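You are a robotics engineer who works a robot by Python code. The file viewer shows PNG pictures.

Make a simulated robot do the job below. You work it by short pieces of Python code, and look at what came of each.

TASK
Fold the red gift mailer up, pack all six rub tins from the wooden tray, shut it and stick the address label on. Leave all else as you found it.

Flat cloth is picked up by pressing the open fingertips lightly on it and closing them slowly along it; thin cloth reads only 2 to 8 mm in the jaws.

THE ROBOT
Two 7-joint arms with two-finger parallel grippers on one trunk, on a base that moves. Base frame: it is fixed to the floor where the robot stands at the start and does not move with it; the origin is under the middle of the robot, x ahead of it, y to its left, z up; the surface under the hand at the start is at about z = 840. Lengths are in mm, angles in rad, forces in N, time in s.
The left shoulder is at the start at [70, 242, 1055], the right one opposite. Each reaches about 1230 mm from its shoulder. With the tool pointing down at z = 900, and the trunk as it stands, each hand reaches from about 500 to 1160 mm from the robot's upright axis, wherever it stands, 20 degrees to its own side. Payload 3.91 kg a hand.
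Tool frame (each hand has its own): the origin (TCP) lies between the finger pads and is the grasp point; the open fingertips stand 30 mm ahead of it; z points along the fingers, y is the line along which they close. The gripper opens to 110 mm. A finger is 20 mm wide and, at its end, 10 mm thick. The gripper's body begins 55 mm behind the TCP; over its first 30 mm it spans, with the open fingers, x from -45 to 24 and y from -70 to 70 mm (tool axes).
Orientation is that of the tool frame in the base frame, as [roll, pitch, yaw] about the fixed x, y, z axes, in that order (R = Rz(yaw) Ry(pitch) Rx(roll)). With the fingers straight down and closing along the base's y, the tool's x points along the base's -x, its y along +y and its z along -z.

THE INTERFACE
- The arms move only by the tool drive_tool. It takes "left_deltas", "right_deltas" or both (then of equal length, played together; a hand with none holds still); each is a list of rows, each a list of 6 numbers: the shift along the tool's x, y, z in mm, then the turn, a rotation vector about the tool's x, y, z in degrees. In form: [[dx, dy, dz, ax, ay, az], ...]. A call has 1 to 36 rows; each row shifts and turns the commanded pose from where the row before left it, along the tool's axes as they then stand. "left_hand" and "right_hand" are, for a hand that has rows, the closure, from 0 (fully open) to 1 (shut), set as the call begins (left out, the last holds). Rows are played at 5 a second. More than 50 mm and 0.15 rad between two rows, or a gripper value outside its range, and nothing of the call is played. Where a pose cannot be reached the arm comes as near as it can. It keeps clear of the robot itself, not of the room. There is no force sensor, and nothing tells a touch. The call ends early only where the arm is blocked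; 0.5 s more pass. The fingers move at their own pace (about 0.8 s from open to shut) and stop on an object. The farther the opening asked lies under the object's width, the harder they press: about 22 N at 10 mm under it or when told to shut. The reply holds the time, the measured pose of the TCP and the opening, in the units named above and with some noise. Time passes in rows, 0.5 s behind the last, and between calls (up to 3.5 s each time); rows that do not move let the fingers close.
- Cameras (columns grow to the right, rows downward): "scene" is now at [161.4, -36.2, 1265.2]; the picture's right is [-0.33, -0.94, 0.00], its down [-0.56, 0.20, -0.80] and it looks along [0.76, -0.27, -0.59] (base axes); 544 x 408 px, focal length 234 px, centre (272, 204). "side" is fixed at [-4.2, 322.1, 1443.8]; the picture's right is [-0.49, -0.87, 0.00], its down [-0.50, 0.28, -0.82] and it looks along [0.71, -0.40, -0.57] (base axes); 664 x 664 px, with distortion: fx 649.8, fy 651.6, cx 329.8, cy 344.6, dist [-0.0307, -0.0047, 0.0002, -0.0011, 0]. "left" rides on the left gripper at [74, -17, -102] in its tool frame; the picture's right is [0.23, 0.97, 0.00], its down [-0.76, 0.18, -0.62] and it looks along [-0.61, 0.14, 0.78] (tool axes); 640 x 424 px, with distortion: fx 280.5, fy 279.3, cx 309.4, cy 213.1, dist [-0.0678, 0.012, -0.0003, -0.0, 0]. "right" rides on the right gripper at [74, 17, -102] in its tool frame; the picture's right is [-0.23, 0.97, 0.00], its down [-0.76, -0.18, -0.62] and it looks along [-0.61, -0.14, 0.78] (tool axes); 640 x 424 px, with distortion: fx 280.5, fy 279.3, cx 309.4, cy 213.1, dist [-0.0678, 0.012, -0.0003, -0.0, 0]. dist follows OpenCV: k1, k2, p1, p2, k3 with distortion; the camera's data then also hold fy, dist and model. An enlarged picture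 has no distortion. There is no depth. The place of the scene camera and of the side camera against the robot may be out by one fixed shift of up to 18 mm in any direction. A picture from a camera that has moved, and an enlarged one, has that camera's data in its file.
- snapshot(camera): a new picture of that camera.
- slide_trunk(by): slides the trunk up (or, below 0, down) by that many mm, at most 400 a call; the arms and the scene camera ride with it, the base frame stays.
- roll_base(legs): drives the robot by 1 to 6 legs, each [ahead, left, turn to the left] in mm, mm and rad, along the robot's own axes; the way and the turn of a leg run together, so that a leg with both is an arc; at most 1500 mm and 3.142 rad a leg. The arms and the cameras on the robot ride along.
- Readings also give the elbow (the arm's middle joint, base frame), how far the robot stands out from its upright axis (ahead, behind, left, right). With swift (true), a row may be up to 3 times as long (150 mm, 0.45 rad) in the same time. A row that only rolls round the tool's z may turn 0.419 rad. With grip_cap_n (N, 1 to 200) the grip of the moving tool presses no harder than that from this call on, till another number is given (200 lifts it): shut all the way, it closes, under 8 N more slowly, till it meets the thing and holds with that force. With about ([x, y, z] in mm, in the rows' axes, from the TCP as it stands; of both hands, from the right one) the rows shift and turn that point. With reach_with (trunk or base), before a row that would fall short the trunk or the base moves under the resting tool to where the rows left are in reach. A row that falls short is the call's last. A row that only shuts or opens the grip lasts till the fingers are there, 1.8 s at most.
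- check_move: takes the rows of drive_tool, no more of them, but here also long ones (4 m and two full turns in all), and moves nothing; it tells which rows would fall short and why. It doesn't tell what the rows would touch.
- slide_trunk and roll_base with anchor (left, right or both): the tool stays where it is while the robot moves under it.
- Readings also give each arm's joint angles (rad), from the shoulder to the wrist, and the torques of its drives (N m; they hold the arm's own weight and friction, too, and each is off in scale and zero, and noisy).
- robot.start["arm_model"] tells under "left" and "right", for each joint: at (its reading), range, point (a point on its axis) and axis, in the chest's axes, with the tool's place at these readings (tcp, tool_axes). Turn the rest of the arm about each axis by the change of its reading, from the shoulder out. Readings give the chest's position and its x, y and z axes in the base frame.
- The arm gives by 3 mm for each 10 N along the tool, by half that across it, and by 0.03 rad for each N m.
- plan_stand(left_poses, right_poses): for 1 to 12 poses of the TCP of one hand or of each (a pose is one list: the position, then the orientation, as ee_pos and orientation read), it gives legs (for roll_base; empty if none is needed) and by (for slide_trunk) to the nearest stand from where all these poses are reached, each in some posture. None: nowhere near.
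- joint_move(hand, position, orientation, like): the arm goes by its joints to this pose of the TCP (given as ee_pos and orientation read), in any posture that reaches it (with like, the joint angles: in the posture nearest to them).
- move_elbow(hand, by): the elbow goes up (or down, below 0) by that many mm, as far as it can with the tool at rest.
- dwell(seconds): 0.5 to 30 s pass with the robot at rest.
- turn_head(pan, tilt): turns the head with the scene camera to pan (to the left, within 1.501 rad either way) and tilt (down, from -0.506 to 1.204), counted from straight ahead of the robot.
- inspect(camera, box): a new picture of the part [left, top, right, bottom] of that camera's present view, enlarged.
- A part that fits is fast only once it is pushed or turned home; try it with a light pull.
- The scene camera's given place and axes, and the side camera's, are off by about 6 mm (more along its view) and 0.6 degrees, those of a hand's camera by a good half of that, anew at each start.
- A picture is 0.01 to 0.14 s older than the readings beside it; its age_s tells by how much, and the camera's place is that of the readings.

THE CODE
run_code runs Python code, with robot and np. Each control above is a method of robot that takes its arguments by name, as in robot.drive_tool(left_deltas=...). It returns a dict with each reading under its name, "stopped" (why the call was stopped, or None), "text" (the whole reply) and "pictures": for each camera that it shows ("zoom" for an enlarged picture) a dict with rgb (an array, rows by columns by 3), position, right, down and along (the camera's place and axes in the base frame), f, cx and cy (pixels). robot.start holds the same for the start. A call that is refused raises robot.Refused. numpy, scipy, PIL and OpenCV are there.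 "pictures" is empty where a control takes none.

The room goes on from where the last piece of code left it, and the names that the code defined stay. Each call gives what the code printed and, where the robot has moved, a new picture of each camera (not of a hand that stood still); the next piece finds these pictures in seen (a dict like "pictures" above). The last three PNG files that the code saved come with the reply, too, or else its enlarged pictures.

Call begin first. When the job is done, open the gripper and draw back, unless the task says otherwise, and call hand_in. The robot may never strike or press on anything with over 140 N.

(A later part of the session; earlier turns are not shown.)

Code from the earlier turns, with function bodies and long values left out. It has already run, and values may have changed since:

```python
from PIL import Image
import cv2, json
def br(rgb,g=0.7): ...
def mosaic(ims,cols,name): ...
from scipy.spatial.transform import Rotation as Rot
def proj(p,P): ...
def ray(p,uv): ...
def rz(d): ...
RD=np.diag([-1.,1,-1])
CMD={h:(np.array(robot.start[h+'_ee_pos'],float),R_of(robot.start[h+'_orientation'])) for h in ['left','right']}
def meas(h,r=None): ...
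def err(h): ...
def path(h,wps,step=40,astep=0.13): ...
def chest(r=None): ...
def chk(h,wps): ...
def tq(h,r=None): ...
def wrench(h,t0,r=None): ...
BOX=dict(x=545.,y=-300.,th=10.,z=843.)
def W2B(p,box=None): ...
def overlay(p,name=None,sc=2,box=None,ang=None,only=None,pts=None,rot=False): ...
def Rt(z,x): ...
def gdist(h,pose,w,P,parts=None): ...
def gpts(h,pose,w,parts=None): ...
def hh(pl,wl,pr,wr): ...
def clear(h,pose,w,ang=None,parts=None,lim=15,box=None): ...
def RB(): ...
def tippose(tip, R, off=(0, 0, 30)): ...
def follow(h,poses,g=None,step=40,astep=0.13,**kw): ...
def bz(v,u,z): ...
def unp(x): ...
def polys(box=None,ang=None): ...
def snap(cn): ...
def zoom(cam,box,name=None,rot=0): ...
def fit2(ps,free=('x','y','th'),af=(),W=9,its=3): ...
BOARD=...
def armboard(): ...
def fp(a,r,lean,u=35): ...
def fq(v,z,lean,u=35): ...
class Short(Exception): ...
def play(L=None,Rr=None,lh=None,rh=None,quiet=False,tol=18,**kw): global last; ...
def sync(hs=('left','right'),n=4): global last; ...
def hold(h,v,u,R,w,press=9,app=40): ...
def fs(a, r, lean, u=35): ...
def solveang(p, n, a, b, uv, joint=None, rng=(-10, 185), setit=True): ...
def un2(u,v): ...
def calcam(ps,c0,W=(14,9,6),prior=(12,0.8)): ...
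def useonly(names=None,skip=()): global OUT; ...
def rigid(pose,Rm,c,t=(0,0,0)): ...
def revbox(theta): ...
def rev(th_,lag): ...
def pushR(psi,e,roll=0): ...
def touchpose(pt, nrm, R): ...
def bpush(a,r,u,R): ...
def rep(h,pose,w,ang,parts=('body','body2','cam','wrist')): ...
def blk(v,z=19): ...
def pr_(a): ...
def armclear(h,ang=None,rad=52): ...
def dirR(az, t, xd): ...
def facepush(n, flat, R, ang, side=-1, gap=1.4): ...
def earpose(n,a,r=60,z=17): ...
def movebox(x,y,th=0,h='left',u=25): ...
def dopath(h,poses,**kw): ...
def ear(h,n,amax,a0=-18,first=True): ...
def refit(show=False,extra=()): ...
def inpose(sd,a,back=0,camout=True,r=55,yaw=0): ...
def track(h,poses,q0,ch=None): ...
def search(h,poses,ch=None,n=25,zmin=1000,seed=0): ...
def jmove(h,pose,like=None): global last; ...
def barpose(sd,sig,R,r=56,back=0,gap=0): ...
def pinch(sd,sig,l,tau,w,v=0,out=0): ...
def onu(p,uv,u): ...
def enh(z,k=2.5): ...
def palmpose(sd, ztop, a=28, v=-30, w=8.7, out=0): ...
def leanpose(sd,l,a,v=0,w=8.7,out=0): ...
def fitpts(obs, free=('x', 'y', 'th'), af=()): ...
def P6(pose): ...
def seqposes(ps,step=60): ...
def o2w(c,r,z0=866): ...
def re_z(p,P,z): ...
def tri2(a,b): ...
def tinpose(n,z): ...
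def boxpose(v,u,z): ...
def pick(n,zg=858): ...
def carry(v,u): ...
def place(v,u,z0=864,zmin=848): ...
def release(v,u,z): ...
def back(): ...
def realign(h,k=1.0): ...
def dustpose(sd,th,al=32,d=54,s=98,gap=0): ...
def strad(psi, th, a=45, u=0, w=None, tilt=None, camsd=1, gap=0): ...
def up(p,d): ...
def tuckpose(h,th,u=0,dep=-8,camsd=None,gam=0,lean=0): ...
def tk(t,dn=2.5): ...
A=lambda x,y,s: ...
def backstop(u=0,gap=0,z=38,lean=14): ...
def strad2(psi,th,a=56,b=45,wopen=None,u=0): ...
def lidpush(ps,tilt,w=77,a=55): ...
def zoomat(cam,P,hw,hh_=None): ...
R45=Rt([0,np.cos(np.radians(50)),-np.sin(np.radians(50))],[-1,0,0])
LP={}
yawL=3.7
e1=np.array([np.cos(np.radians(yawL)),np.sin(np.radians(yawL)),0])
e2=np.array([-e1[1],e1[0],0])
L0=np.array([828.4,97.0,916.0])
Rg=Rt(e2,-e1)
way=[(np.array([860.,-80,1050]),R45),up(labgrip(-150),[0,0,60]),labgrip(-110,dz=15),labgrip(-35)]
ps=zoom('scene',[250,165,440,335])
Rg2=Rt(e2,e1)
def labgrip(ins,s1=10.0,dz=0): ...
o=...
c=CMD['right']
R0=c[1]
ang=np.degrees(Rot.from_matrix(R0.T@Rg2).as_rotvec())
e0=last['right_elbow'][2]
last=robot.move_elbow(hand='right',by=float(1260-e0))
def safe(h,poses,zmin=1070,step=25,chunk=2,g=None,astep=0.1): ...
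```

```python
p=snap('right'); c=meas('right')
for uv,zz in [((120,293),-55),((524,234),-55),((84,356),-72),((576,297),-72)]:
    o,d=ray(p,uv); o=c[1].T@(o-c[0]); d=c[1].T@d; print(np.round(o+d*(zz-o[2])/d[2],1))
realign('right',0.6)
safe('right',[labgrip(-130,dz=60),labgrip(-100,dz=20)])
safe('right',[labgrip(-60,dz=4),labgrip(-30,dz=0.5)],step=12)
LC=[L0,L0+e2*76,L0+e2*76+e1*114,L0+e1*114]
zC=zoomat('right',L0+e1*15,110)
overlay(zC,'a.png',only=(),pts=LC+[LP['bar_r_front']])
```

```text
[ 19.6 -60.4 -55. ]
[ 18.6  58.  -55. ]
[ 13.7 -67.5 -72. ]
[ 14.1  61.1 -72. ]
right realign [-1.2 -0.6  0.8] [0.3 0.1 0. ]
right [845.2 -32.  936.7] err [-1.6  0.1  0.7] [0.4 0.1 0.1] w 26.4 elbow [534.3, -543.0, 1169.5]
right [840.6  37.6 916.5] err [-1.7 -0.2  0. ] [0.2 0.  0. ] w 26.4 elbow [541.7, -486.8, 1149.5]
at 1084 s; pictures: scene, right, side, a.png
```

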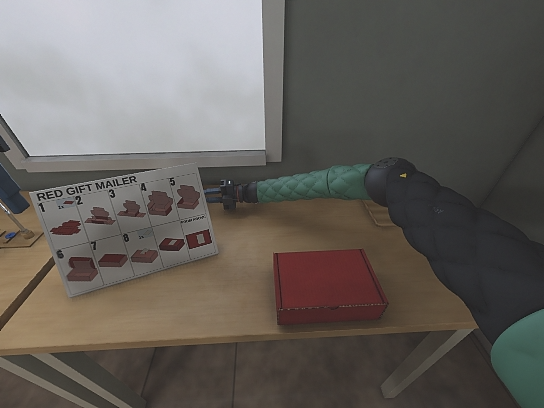

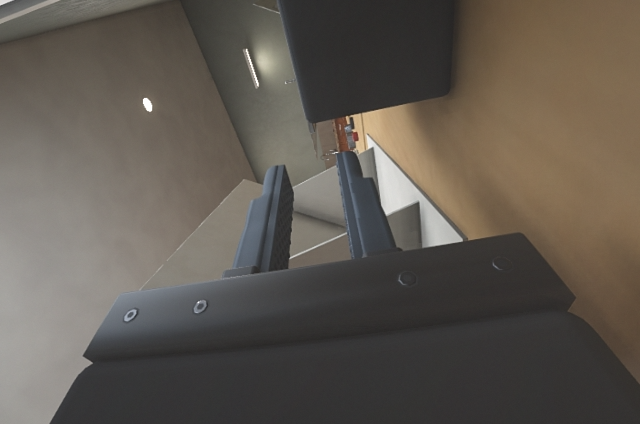

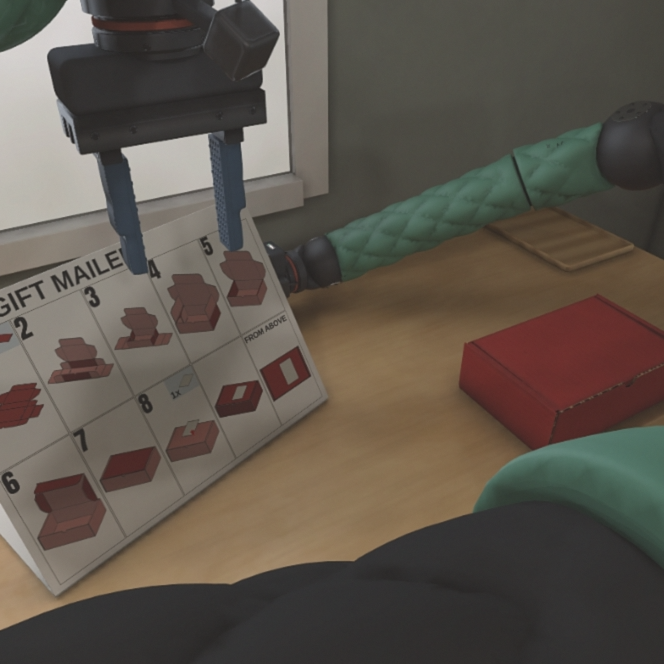

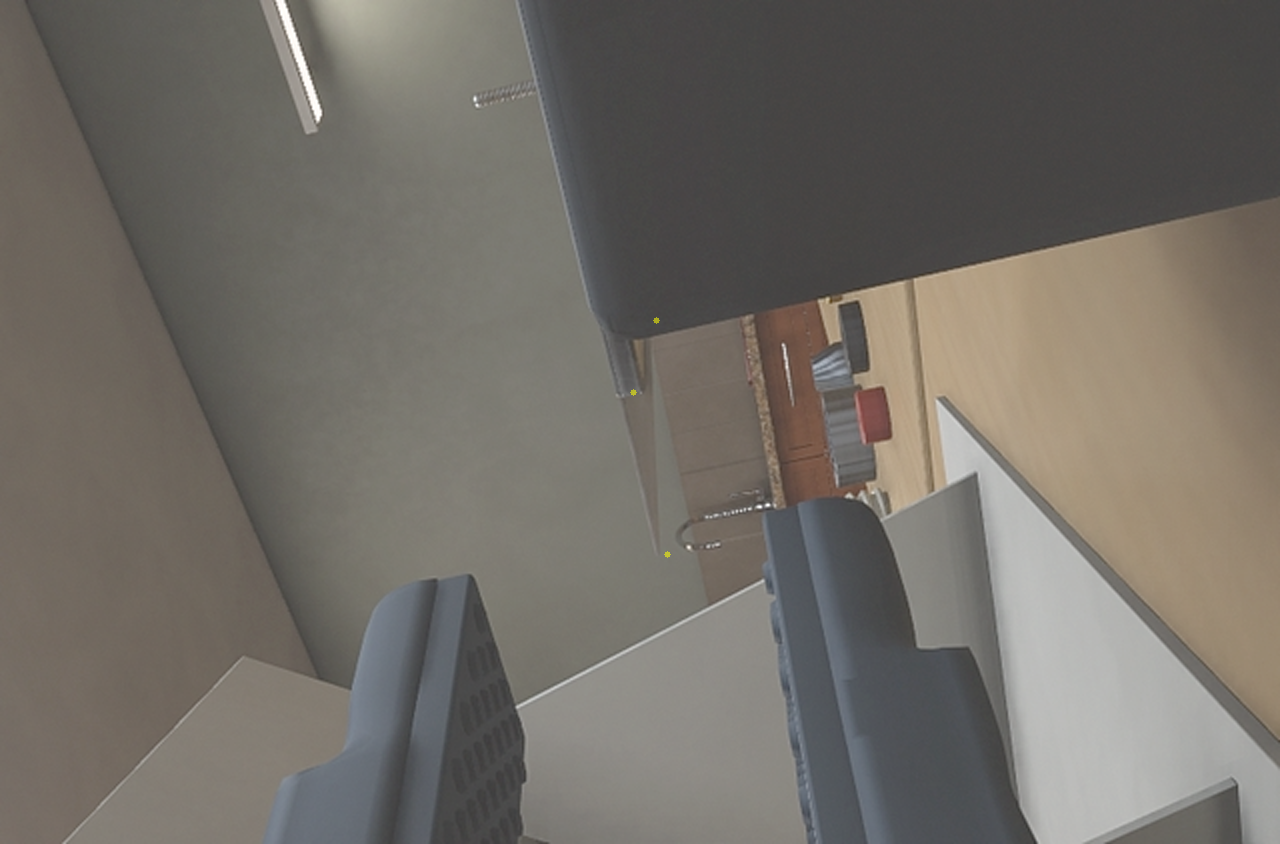

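```python
G=labgrip(19,s1=11.2,dz=1.0)
safe('right',[labgrip(-10,s1=11.2,dz=1.0),G],step=8,chunk=3)
zC=zoomat('right',L0+e1*15+e2*5,80)
overlay(zC,'a.png',only=(),pts=LC+[LP['bar_r_front']])
c=meas('right'); print('label corner in tool',np.round(c[1].T@(L0+[0,0,1]-c[0]),1))
```

```text
right [838.9  86.3 916.2] err [-1.4 -0.4 -0.8] [0.1 0.  0. ] w 26.4 elbow [542.0, -442.8, 1142.4]
label corner in tool [-9.8 -0.8 11.4]
at 1086 s; pictures: scene, right, side, a.png
```

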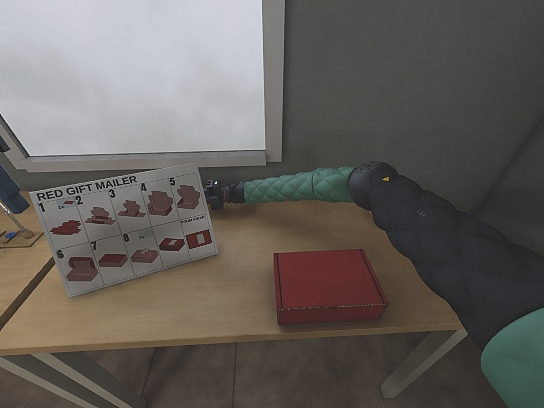

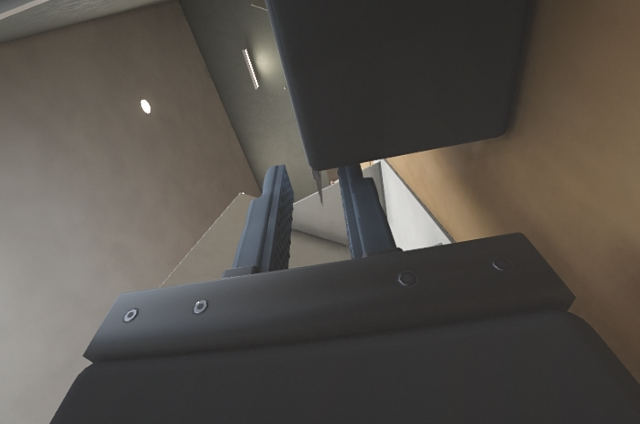

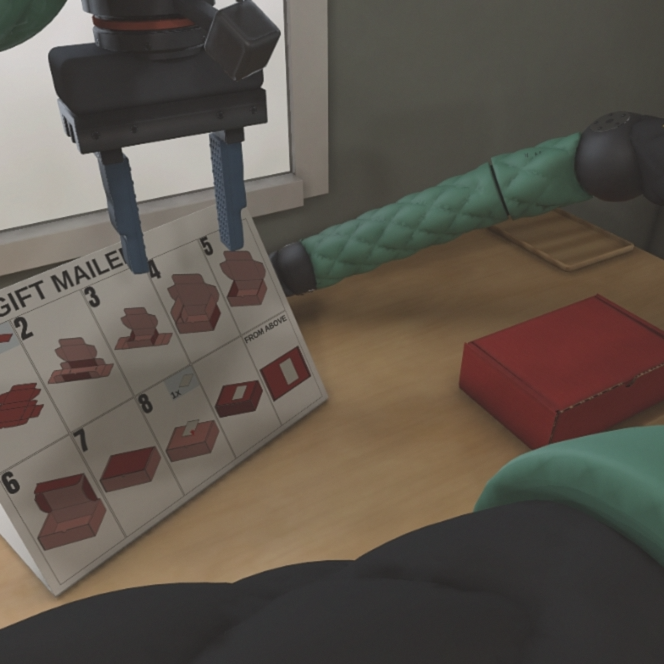

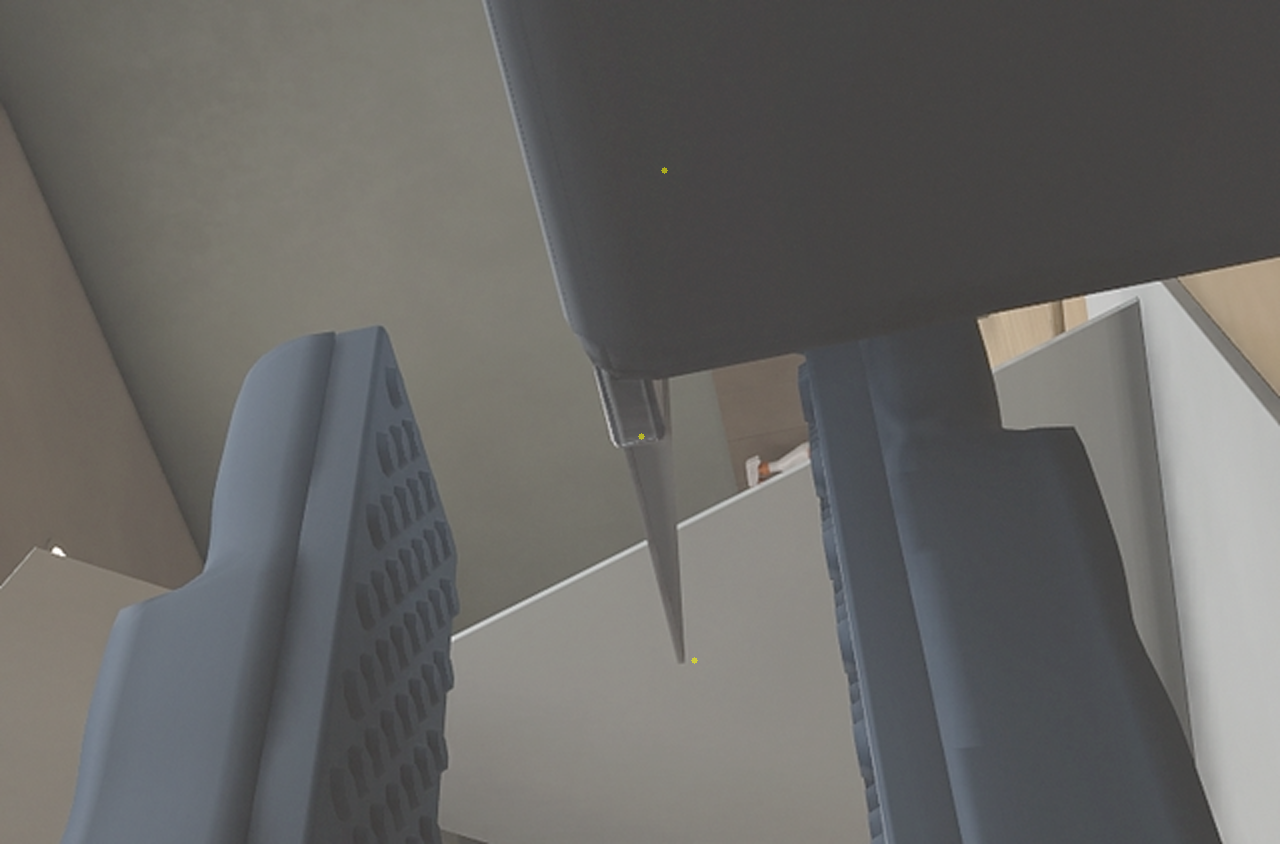

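```python
G=labgrip(19,s1=11.2,dz=1.6)
play(Rr=[G]*2,rh=1-9/110); t0=tq('right')
play(Rr=[G]*5,rh=1.0); print(wrench('right',t0))
ims=[br(zoomat('right',L0+e1*15+e2*5,110)['rgb'])]
for d,dz in [(2,3),(6,8),(12,16)]:
    follow('right',[up(G,-e1*d+[0,0,dz])],step=2.5); print(wrench('right',t0))
    ims.append(br(zoom('right',[190,0,450,240])['rgb']))
mosaic(ims,2,'a.png')
```

```text
right [839.4  86.4 916.7] err [-0.9 -0.3 -0.9] [0.1 0.  0. ] w 8.1
right [840.5  87.2 918.1] err [0.2 0.5 0.5] [0.1 0.1 0. ] w 0.0
[ 0.5  0.7 -0. ]
right [837.   86.5 921.1] err [-1.3 -0.1  0.5] [0.  0.1 0. ] w 0.0
[ 0.1 -0.8 -0.6]
right [833.1  87.  927. ] err [-1.2  0.6  1.4] [0.2 0.1 0. ] w 0.0
[ 1.1 -0.7  0.2]
right [827.8  86.  932.7] err [-0.5  0.  -0.9] [0.  0.2 0.1] w 0.0
[-0.6  0.7 -0.7]
at 1091 s; pictures: scene, right, side, a.png
```

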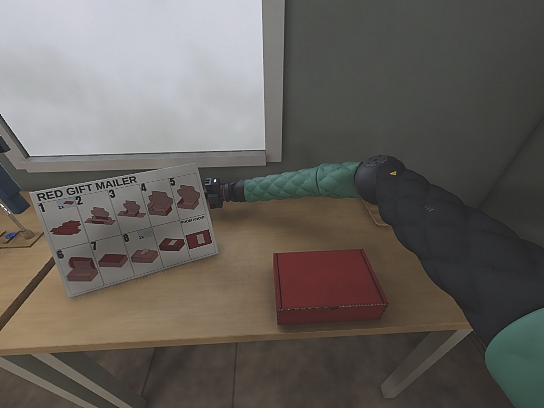

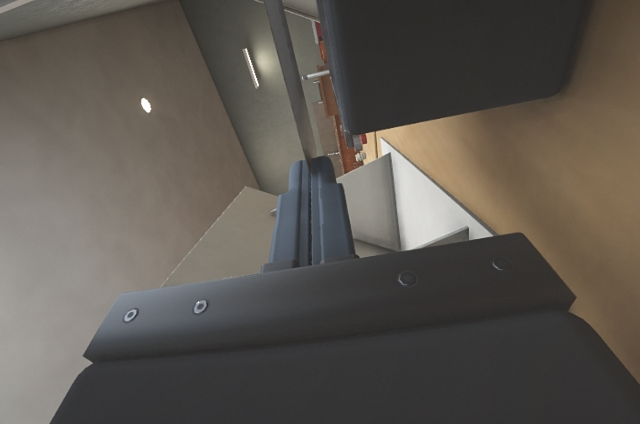

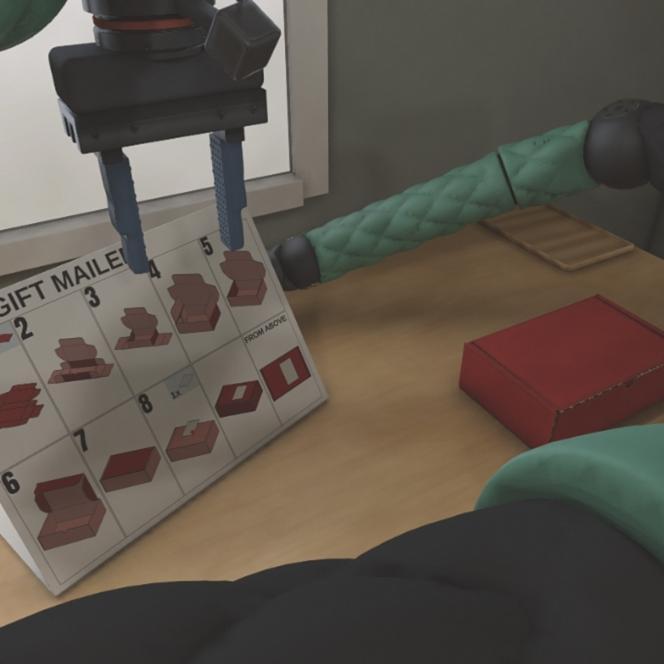

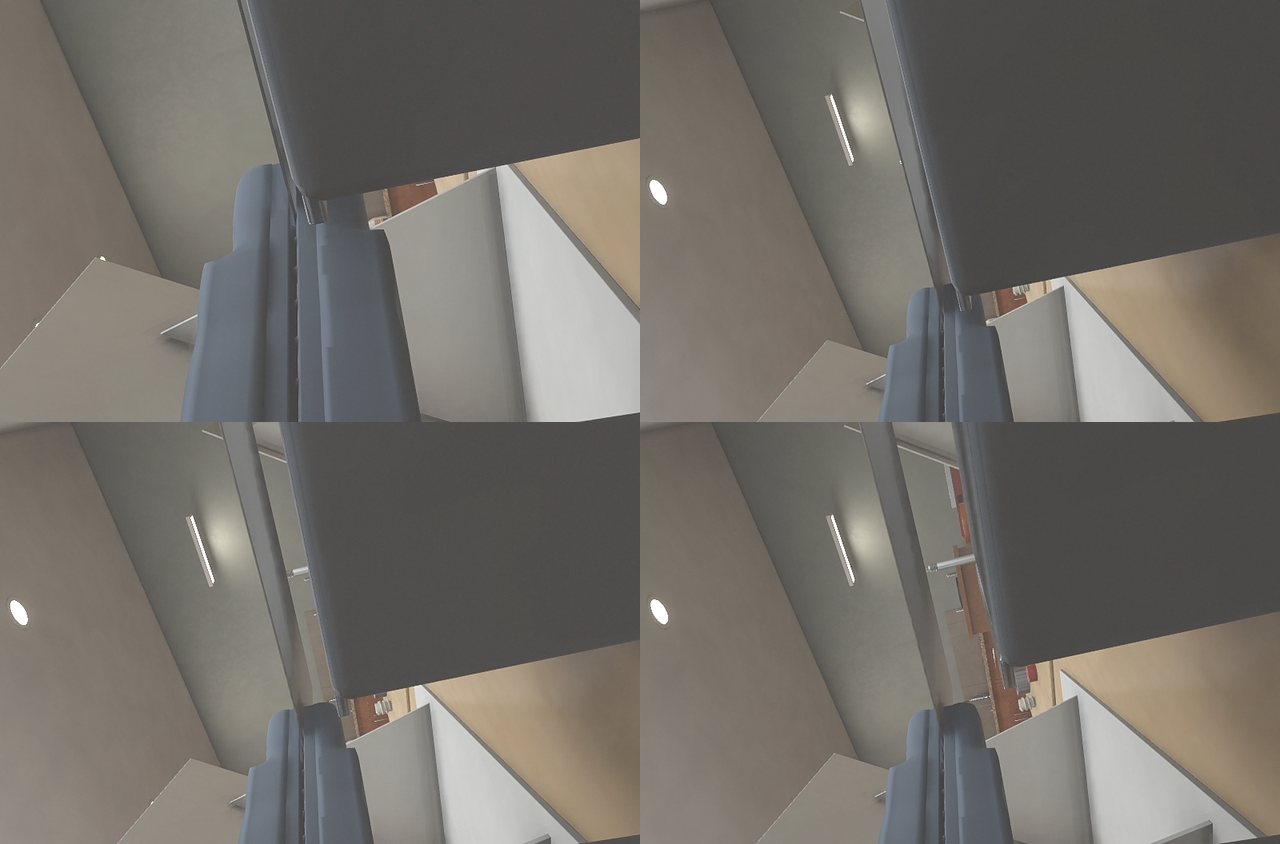

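```python
safe('right',[up(G,-e1*12+[0,0,45]),up(G,-e1*5-e2*120+[0,0,70]),up(G,-e1*20-e2*260+[0,0,110])],step=25,chunk=3)
Rlab=Rt([0,1,0],[1,0,0])
safe('right',[(np.array([700.,-300,1060]),Rlab)],step=30,chunk=3)
def labcorners(pose=None):
    c=pose or meas('right'); return [c[0]+c[1]@np.array(q) for q in LT]
LT=[(-10.9,0,10.7),(-10.9,0,86.7),(103.1,0,86.7),(103.1,0,10.7)]
cen=np.mean(labcorners(),0)
p=snap('scene'); uv=proj(p,cen); zs=zoom('scene',[uv[0]-35,uv[1]-26,uv[0]+35,uv[1]+26])
p=snap('side'); uv=proj(p,cen); zd=zoom('side',[uv[0]-70,uv[1]-70,uv[0]+70,uv[1]+70])
overlay(zs,'a.png',only=(),pts=labcorners()); overlay(zd,'b.png',sc=1.5,only=(),pts=labcorners())
```

```text
right [ 835.8 -173.1 1026.9] err [-1.3  0.9 -0.7] [0.1 0.2 0.2] w 0.0 elbow [499.2, -661.3, 1251.9]
right [ 699.9 -300.2 1060.1] err [-0.1 -0.2  0.1] [ 0.3 -0.1  0.1] w 0.0 elbow [383.3, -818.6, 1282.3]
at 1100 s; pictures: scene, right, side, a.png, b.png
```

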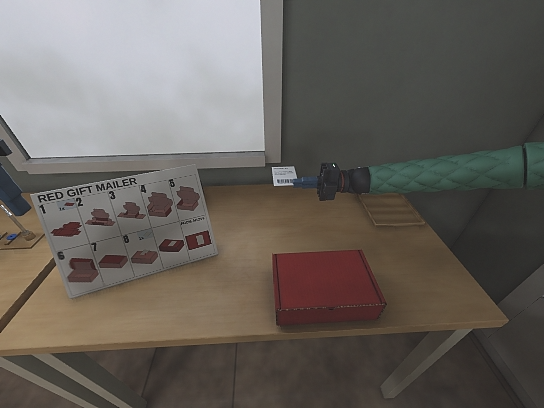

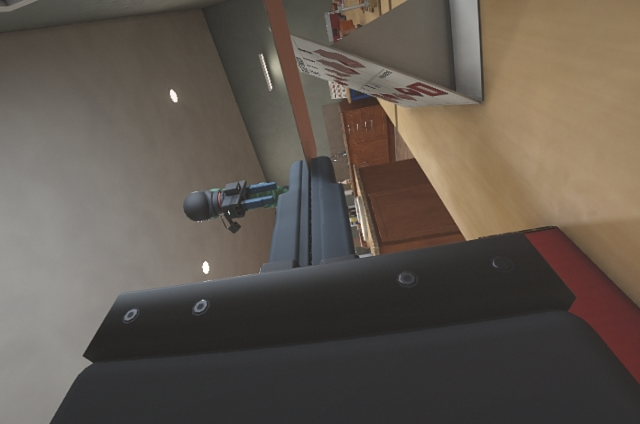

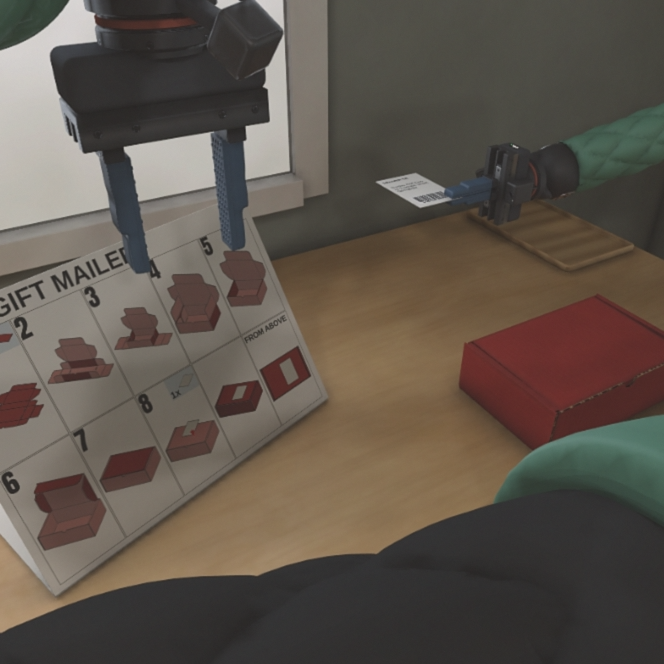

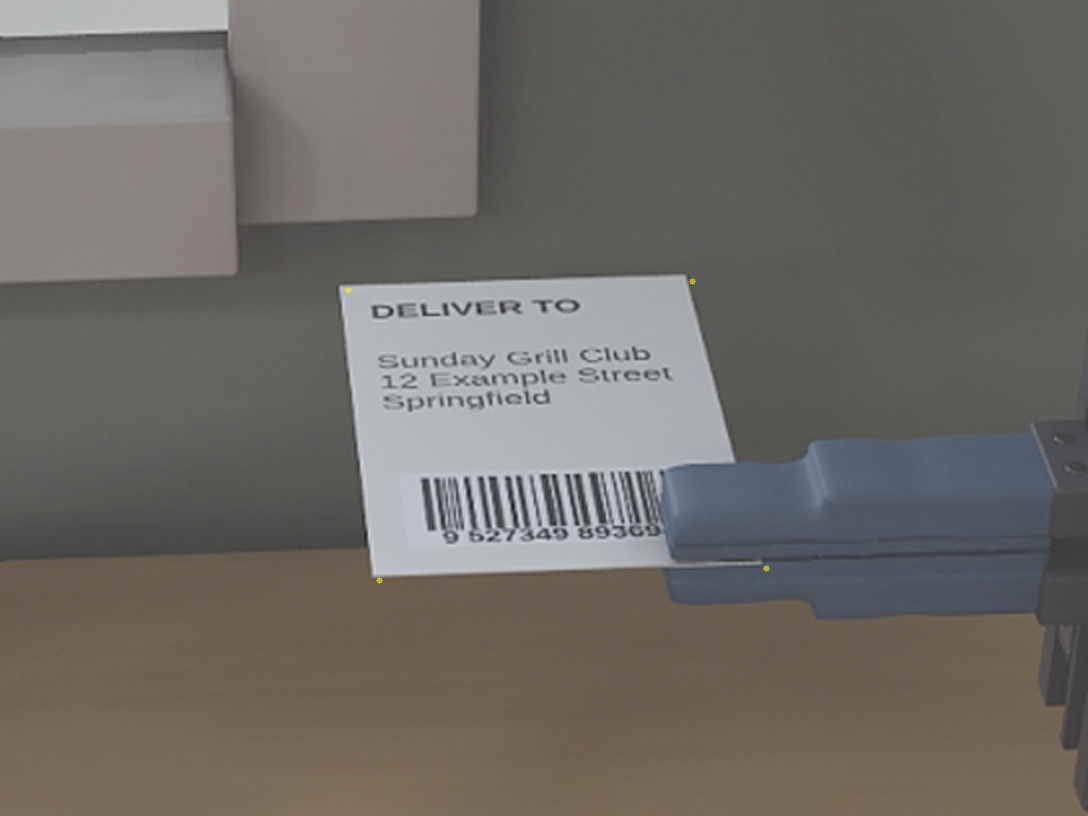

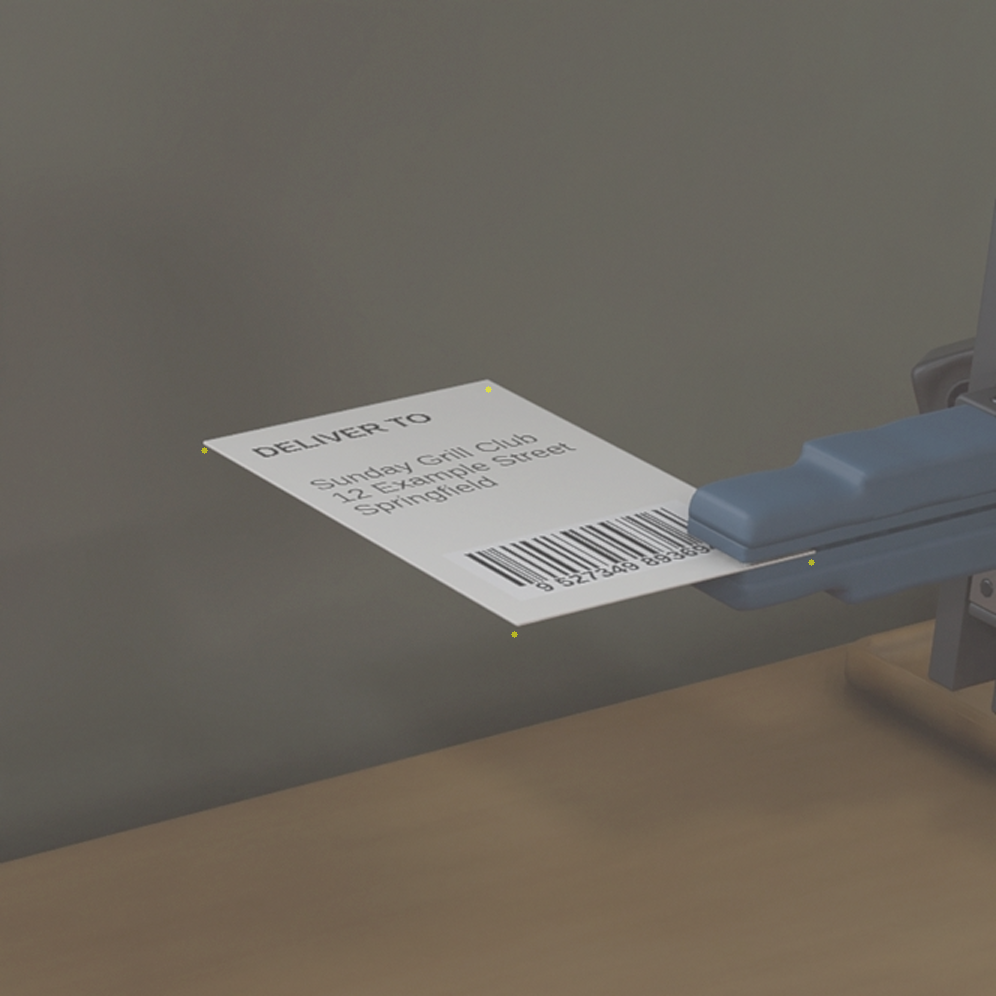

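```python
last=robot.roll_base(legs=[[-245,-143,0]]); sync(); print(last['stopped'],last['robot x, y, heading'])
last=robot.turn_head(pan=0.0,tilt=0.68)
follow('left',[(np.array([300.,-130,1130]),RD),(np.array([400.,-270,1060]),RD)],g=0.0)
pl=snap('left'); s3=zoom('scene',[225,185,325,260])
overlay(pl,'a.png',only=('lid','F','SL','SR')); overlay(s3,'b.png',only=('lid','F','SL','SR'))
```

```text
None [-297.7, -323.9, 0.001]
left [ 401.8 -271.4 1058.4] err [ 1.8 -1.4 -1.6] [0.1 0.2 0.1] w 109.8
at 1109 s; pictures: scene, right, left, side, a.png, b.png
```

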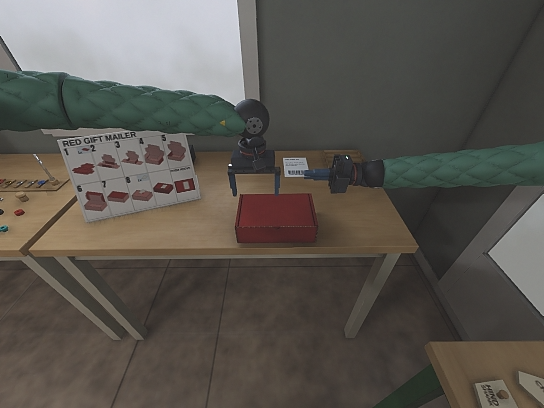

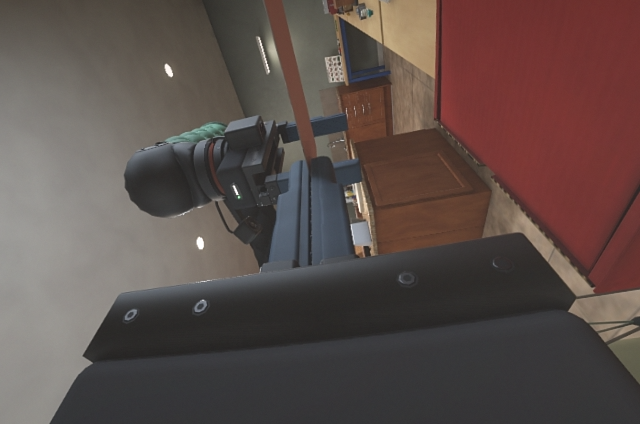

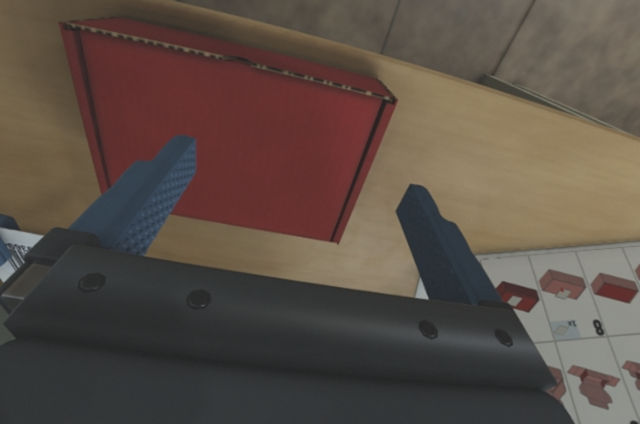

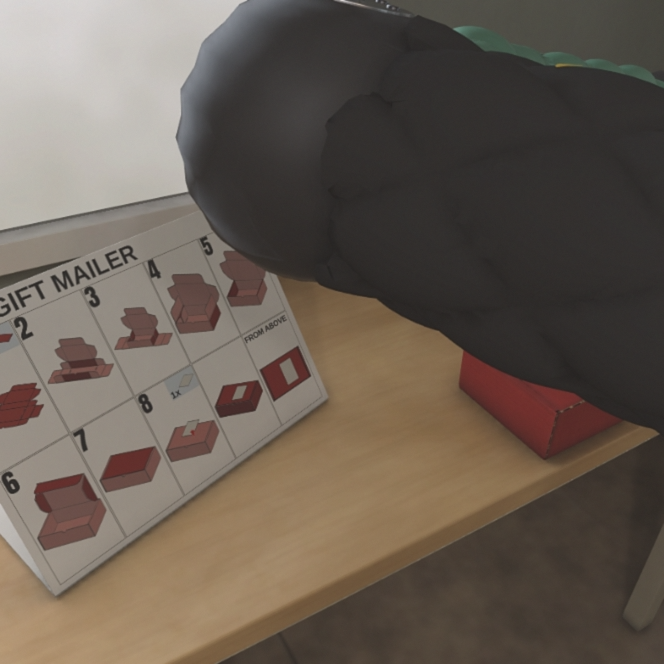

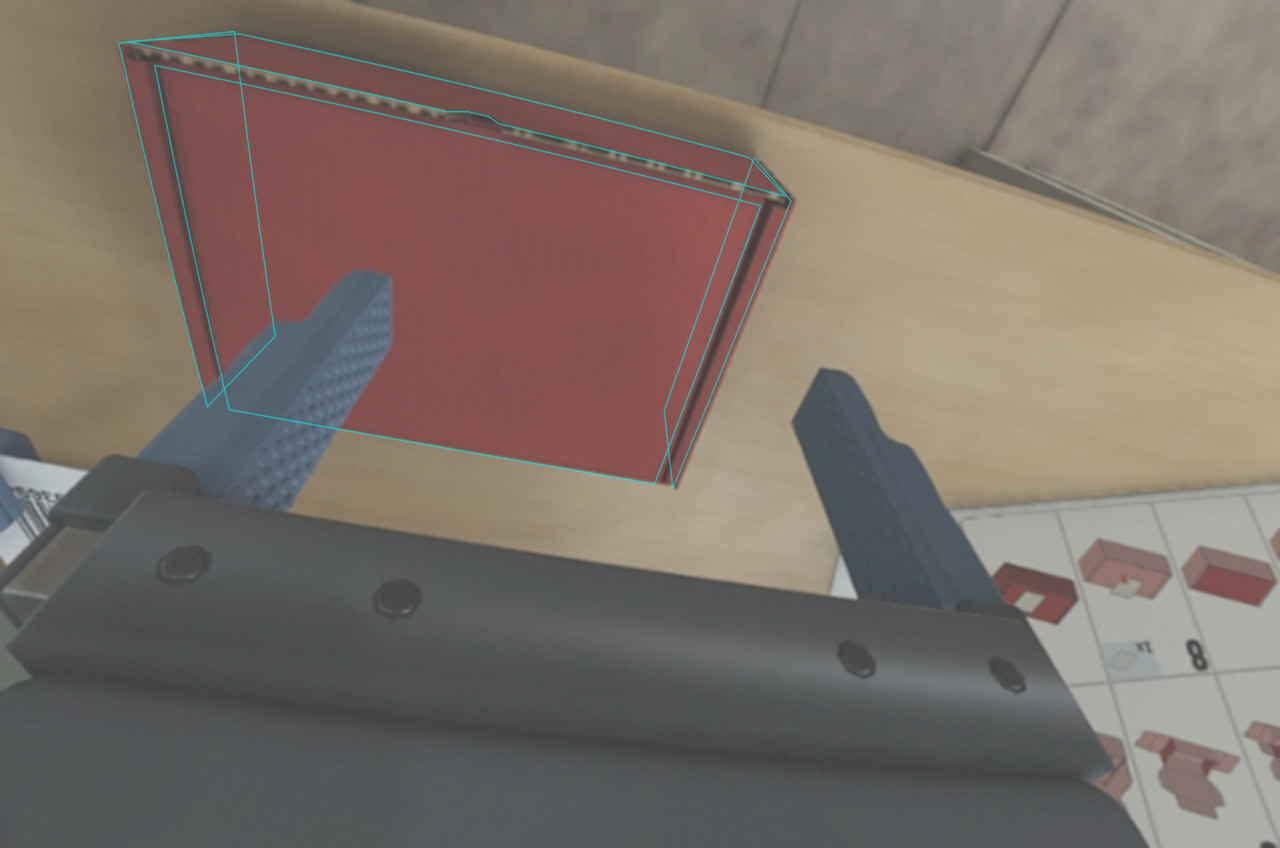

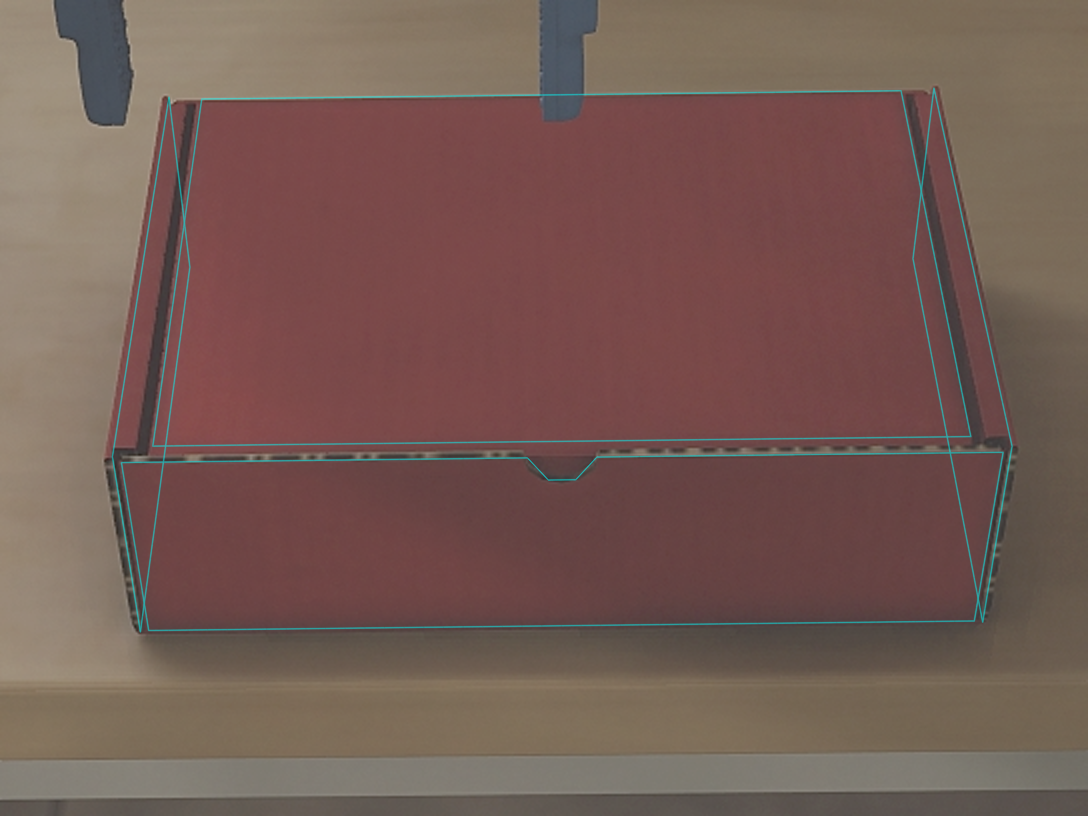

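```python
BOX['y']=-331.3
follow('left',[(np.array([390.,-230,1060]),RD)],g=1.0)
al=np.radians(18); Rpl=RB()@Rt([0,np.cos(al),-np.sin(al)],[1,0,0])
def laypose(dz=0,du=0,uL=13.5,v=1.0): return (bz(v,uL+du,919.3+dz)-Rpl@np.array([46.1,0,86.7]),Rpl)
P0=laypose(); print(np.round(P0[0],1),clear('right',P0,0,lim=15))
def pinpose(dz,v=-38,u=14.0): return tippose(bz(v,u,919.0+dz),RB()@RD)
print(hh(pinpose(0),0,P0,6),hh(pinpose(30),0,P0,6),hh(CMD['left'],0,laypose(60,-20),0))
w_,m,E,qs=track('right',seqposes([CMD['right'],laypose(70,-20),laypose(0),laypose(30,-80)],30),last['right_joint angles'],chest(last)); print(w_,m,E[:,2].min(),np.round(qs[-3],2))
chk('right',[laypose(70,-20),laypose(0),laypose(30,-80)])
safe('right',[laypose(70,-20),laypose(20,-4)],step=20,chunk=3)
realign('right',0.5)
pl=snap('left'); s3=zoom('scene',[235,170,345,255])
overlay(pl,'a.png',only=('lid',),pts=labcorners()); overlay(s3,'b.png',only=('lid',),pts=labcorners())
```

```text
left [ 389.4 -229.9 1059.2] err [-0.6  0.1 -0.8] [ 0.1 -0.  -0. ] w 0.0
[ 417.5 -400.4  946.1] {'F': (7.2, 'body'), 'eFR': (7.6, 'body'), 'SR': (4.3, 'body'), 'TR': (4.3, 'body'), 'IR': (10.0, 'body'), 'lid': (9.5, 'f+')}
(35.4, 'g-') (40.4, 'f-') (139.1, 'body')
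0.0003387706872895465 0.24195807645081224 1275.3946896395494 [ 1.73  0.81 -2.27  1.84  0.31  0.57 -0.61]
right every row is in reach
right [ 417.6 -402.3  966.8] err [0.  2.1 0.7] [-0.2  0.2 -0.1] w 0.0 elbow [165.4, -936.0, 1294.1]
right realign [0.  2.1 0.7] [-0.2  0.2 -0.1]
at 1116 s; pictures: scene, right, left, side, a.png, b.png
```

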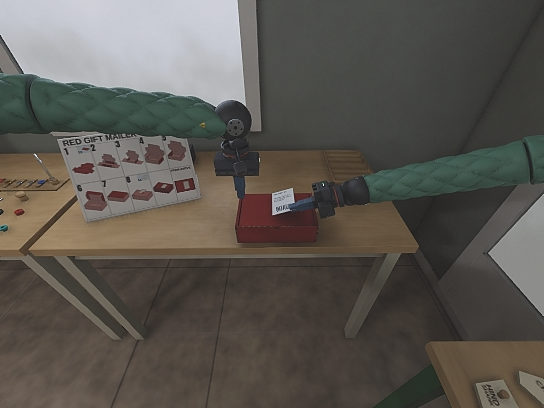

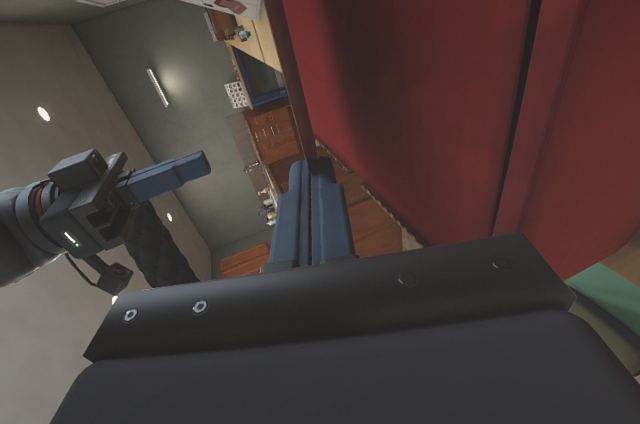

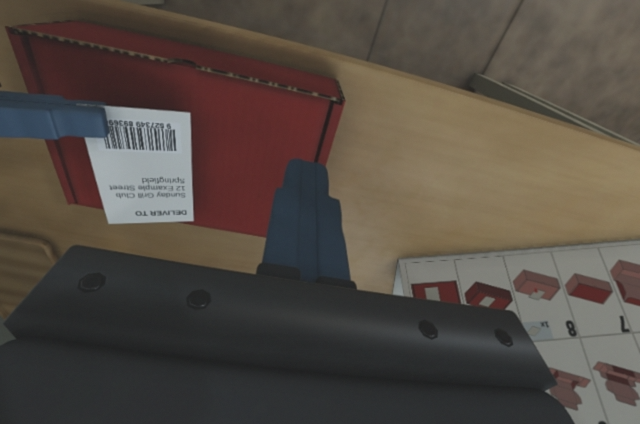

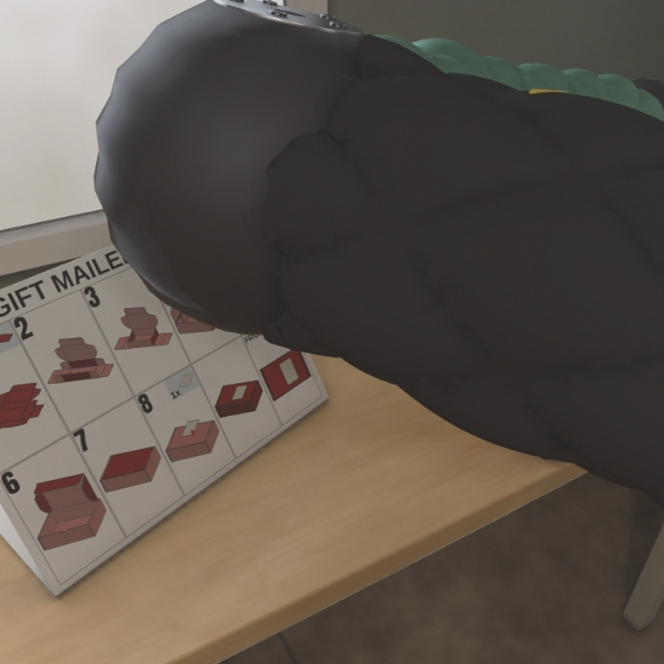

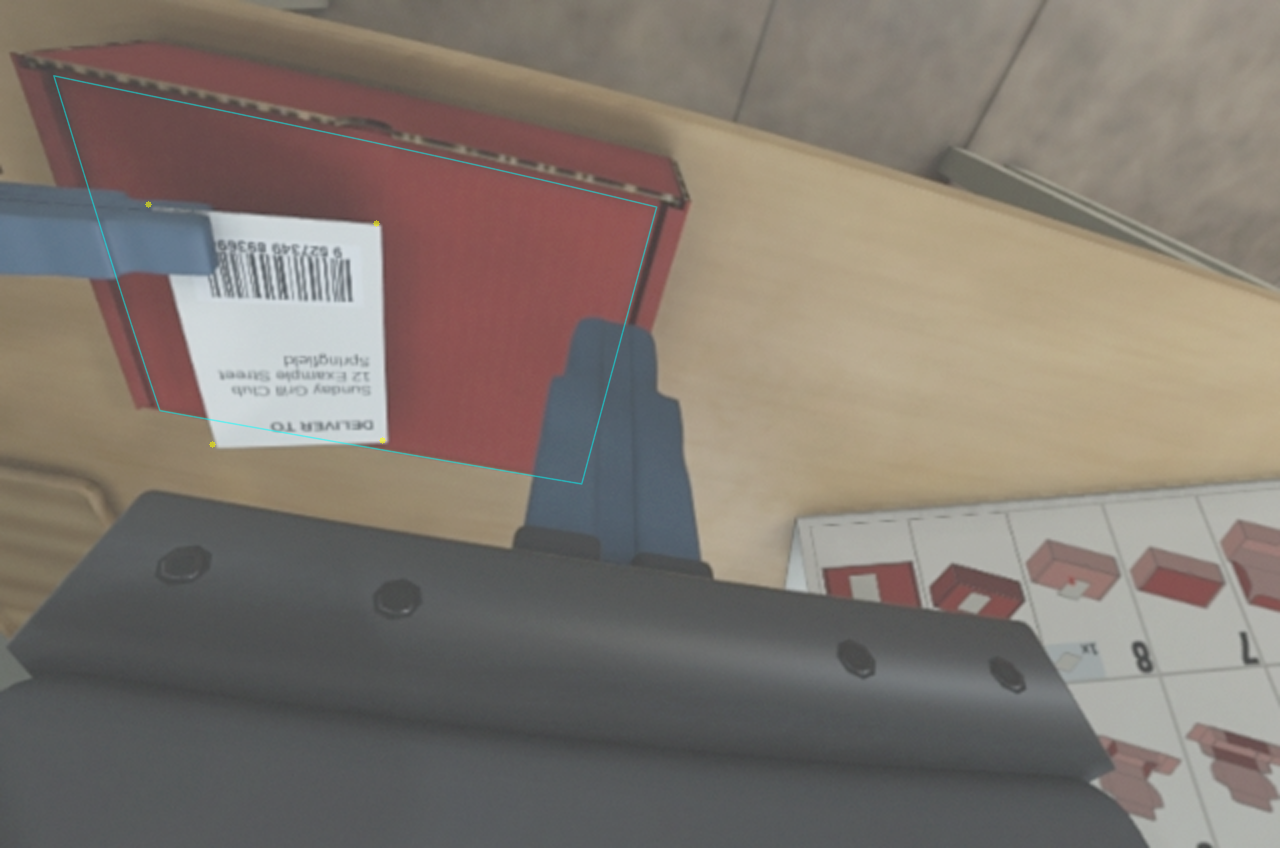

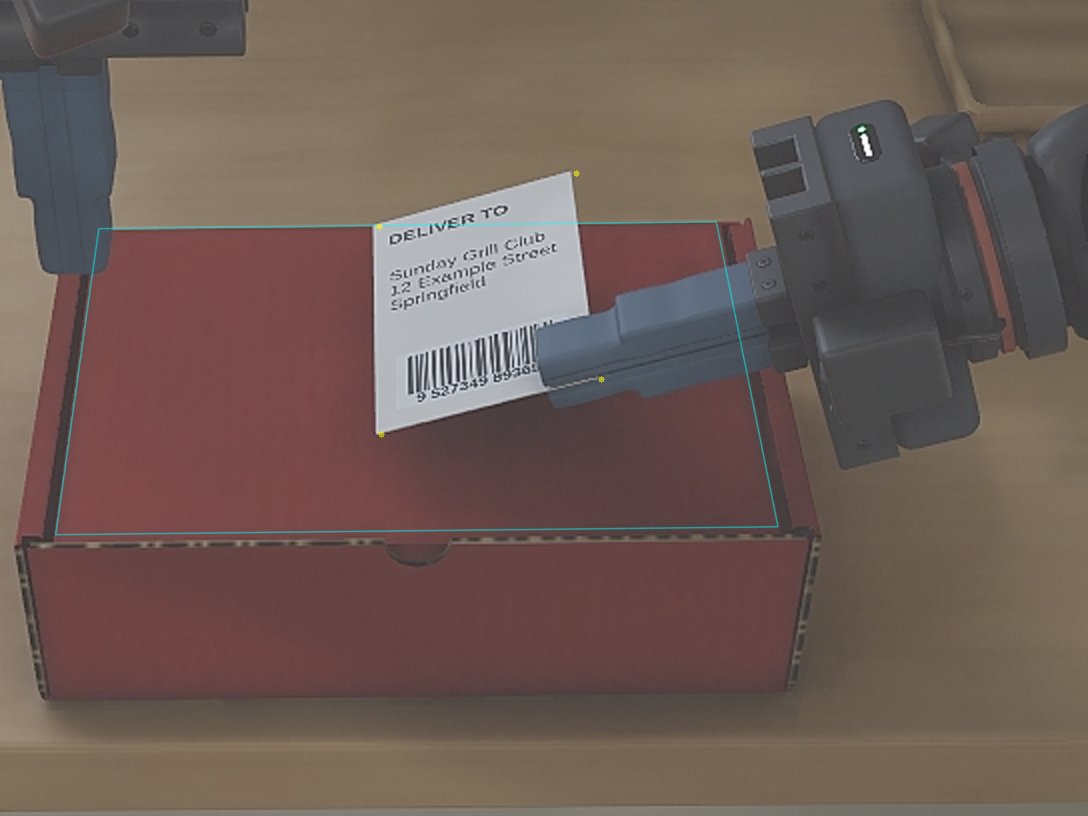

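```python
import inspect as _ins
print(CMD)
print(meas('right'), meas('left'))
```

```text
{'left': (array([ 390., -230., 1060.]), array([[-1.,  0.,  0.],
       [ 0.,  1.,  0.],
       [ 0.,  0., -1.]])), 'right': (array([ 417.57747041, -403.35679193,  966.44588671]), array([[ 0.99999391,  0.00107867, -0.00331981],
       [ 0.00349065, -0.30901511,  0.95105072],
       [ 0.        , -0.95105652, -0.30901699]]))}
(array([ 417.6, -402.3,  966.8]), array([[ 0.999995  , -0.00253842, -0.00188584],
       [ 0.001     , -0.31191366,  0.95010993],
       [-0.003     , -0.95010706, -0.31190956]])) (array([ 390.5, -228.8, 1059. ]), array([[-9.99999824e-01,  5.92651563e-04,  1.53654365e-06],
       [ 5.92653555e-04,  9.99996463e-01,  2.59265023e-03],
       [ 1.05879118e-22,  2.59265069e-03, -9.99996639e-01]]))
at 1116 s; pictures: none, as the robot has not moved
```

```python
ps=snap('scene'); pr=snap('right'); pl=snap('left'); pd=snap('side')
print(np.round(labcorners(),1))
print(np.round([W2B(c) for c in labcorners()],1))
a=overlay(pr,'a.png',sc=2,pts=labcorners())
b=overlay(pl,'b.png',sc=2,pts=labcorners())
Image.fromarray(cv2.resize(br(ps['rgb']),None,fx=2,fy=2,interpolation=cv2.INTER_CUBIC)).save('c.png')
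```

```text
[[ 406.7 -392.1  963.5]
 [ 406.5 -319.9  939.8]
 [ 520.5 -319.8  939.4]
 [ 520.7 -392.   963.2]]
[[-55.9 -60.6 121.7]
 [-55.8  11.6  98. ]
 [ 58.2  11.3  97.7]
 [ 58.1 -60.9 121.4]]
at 1116 s; pictures: a.png, b.png, c.png
```

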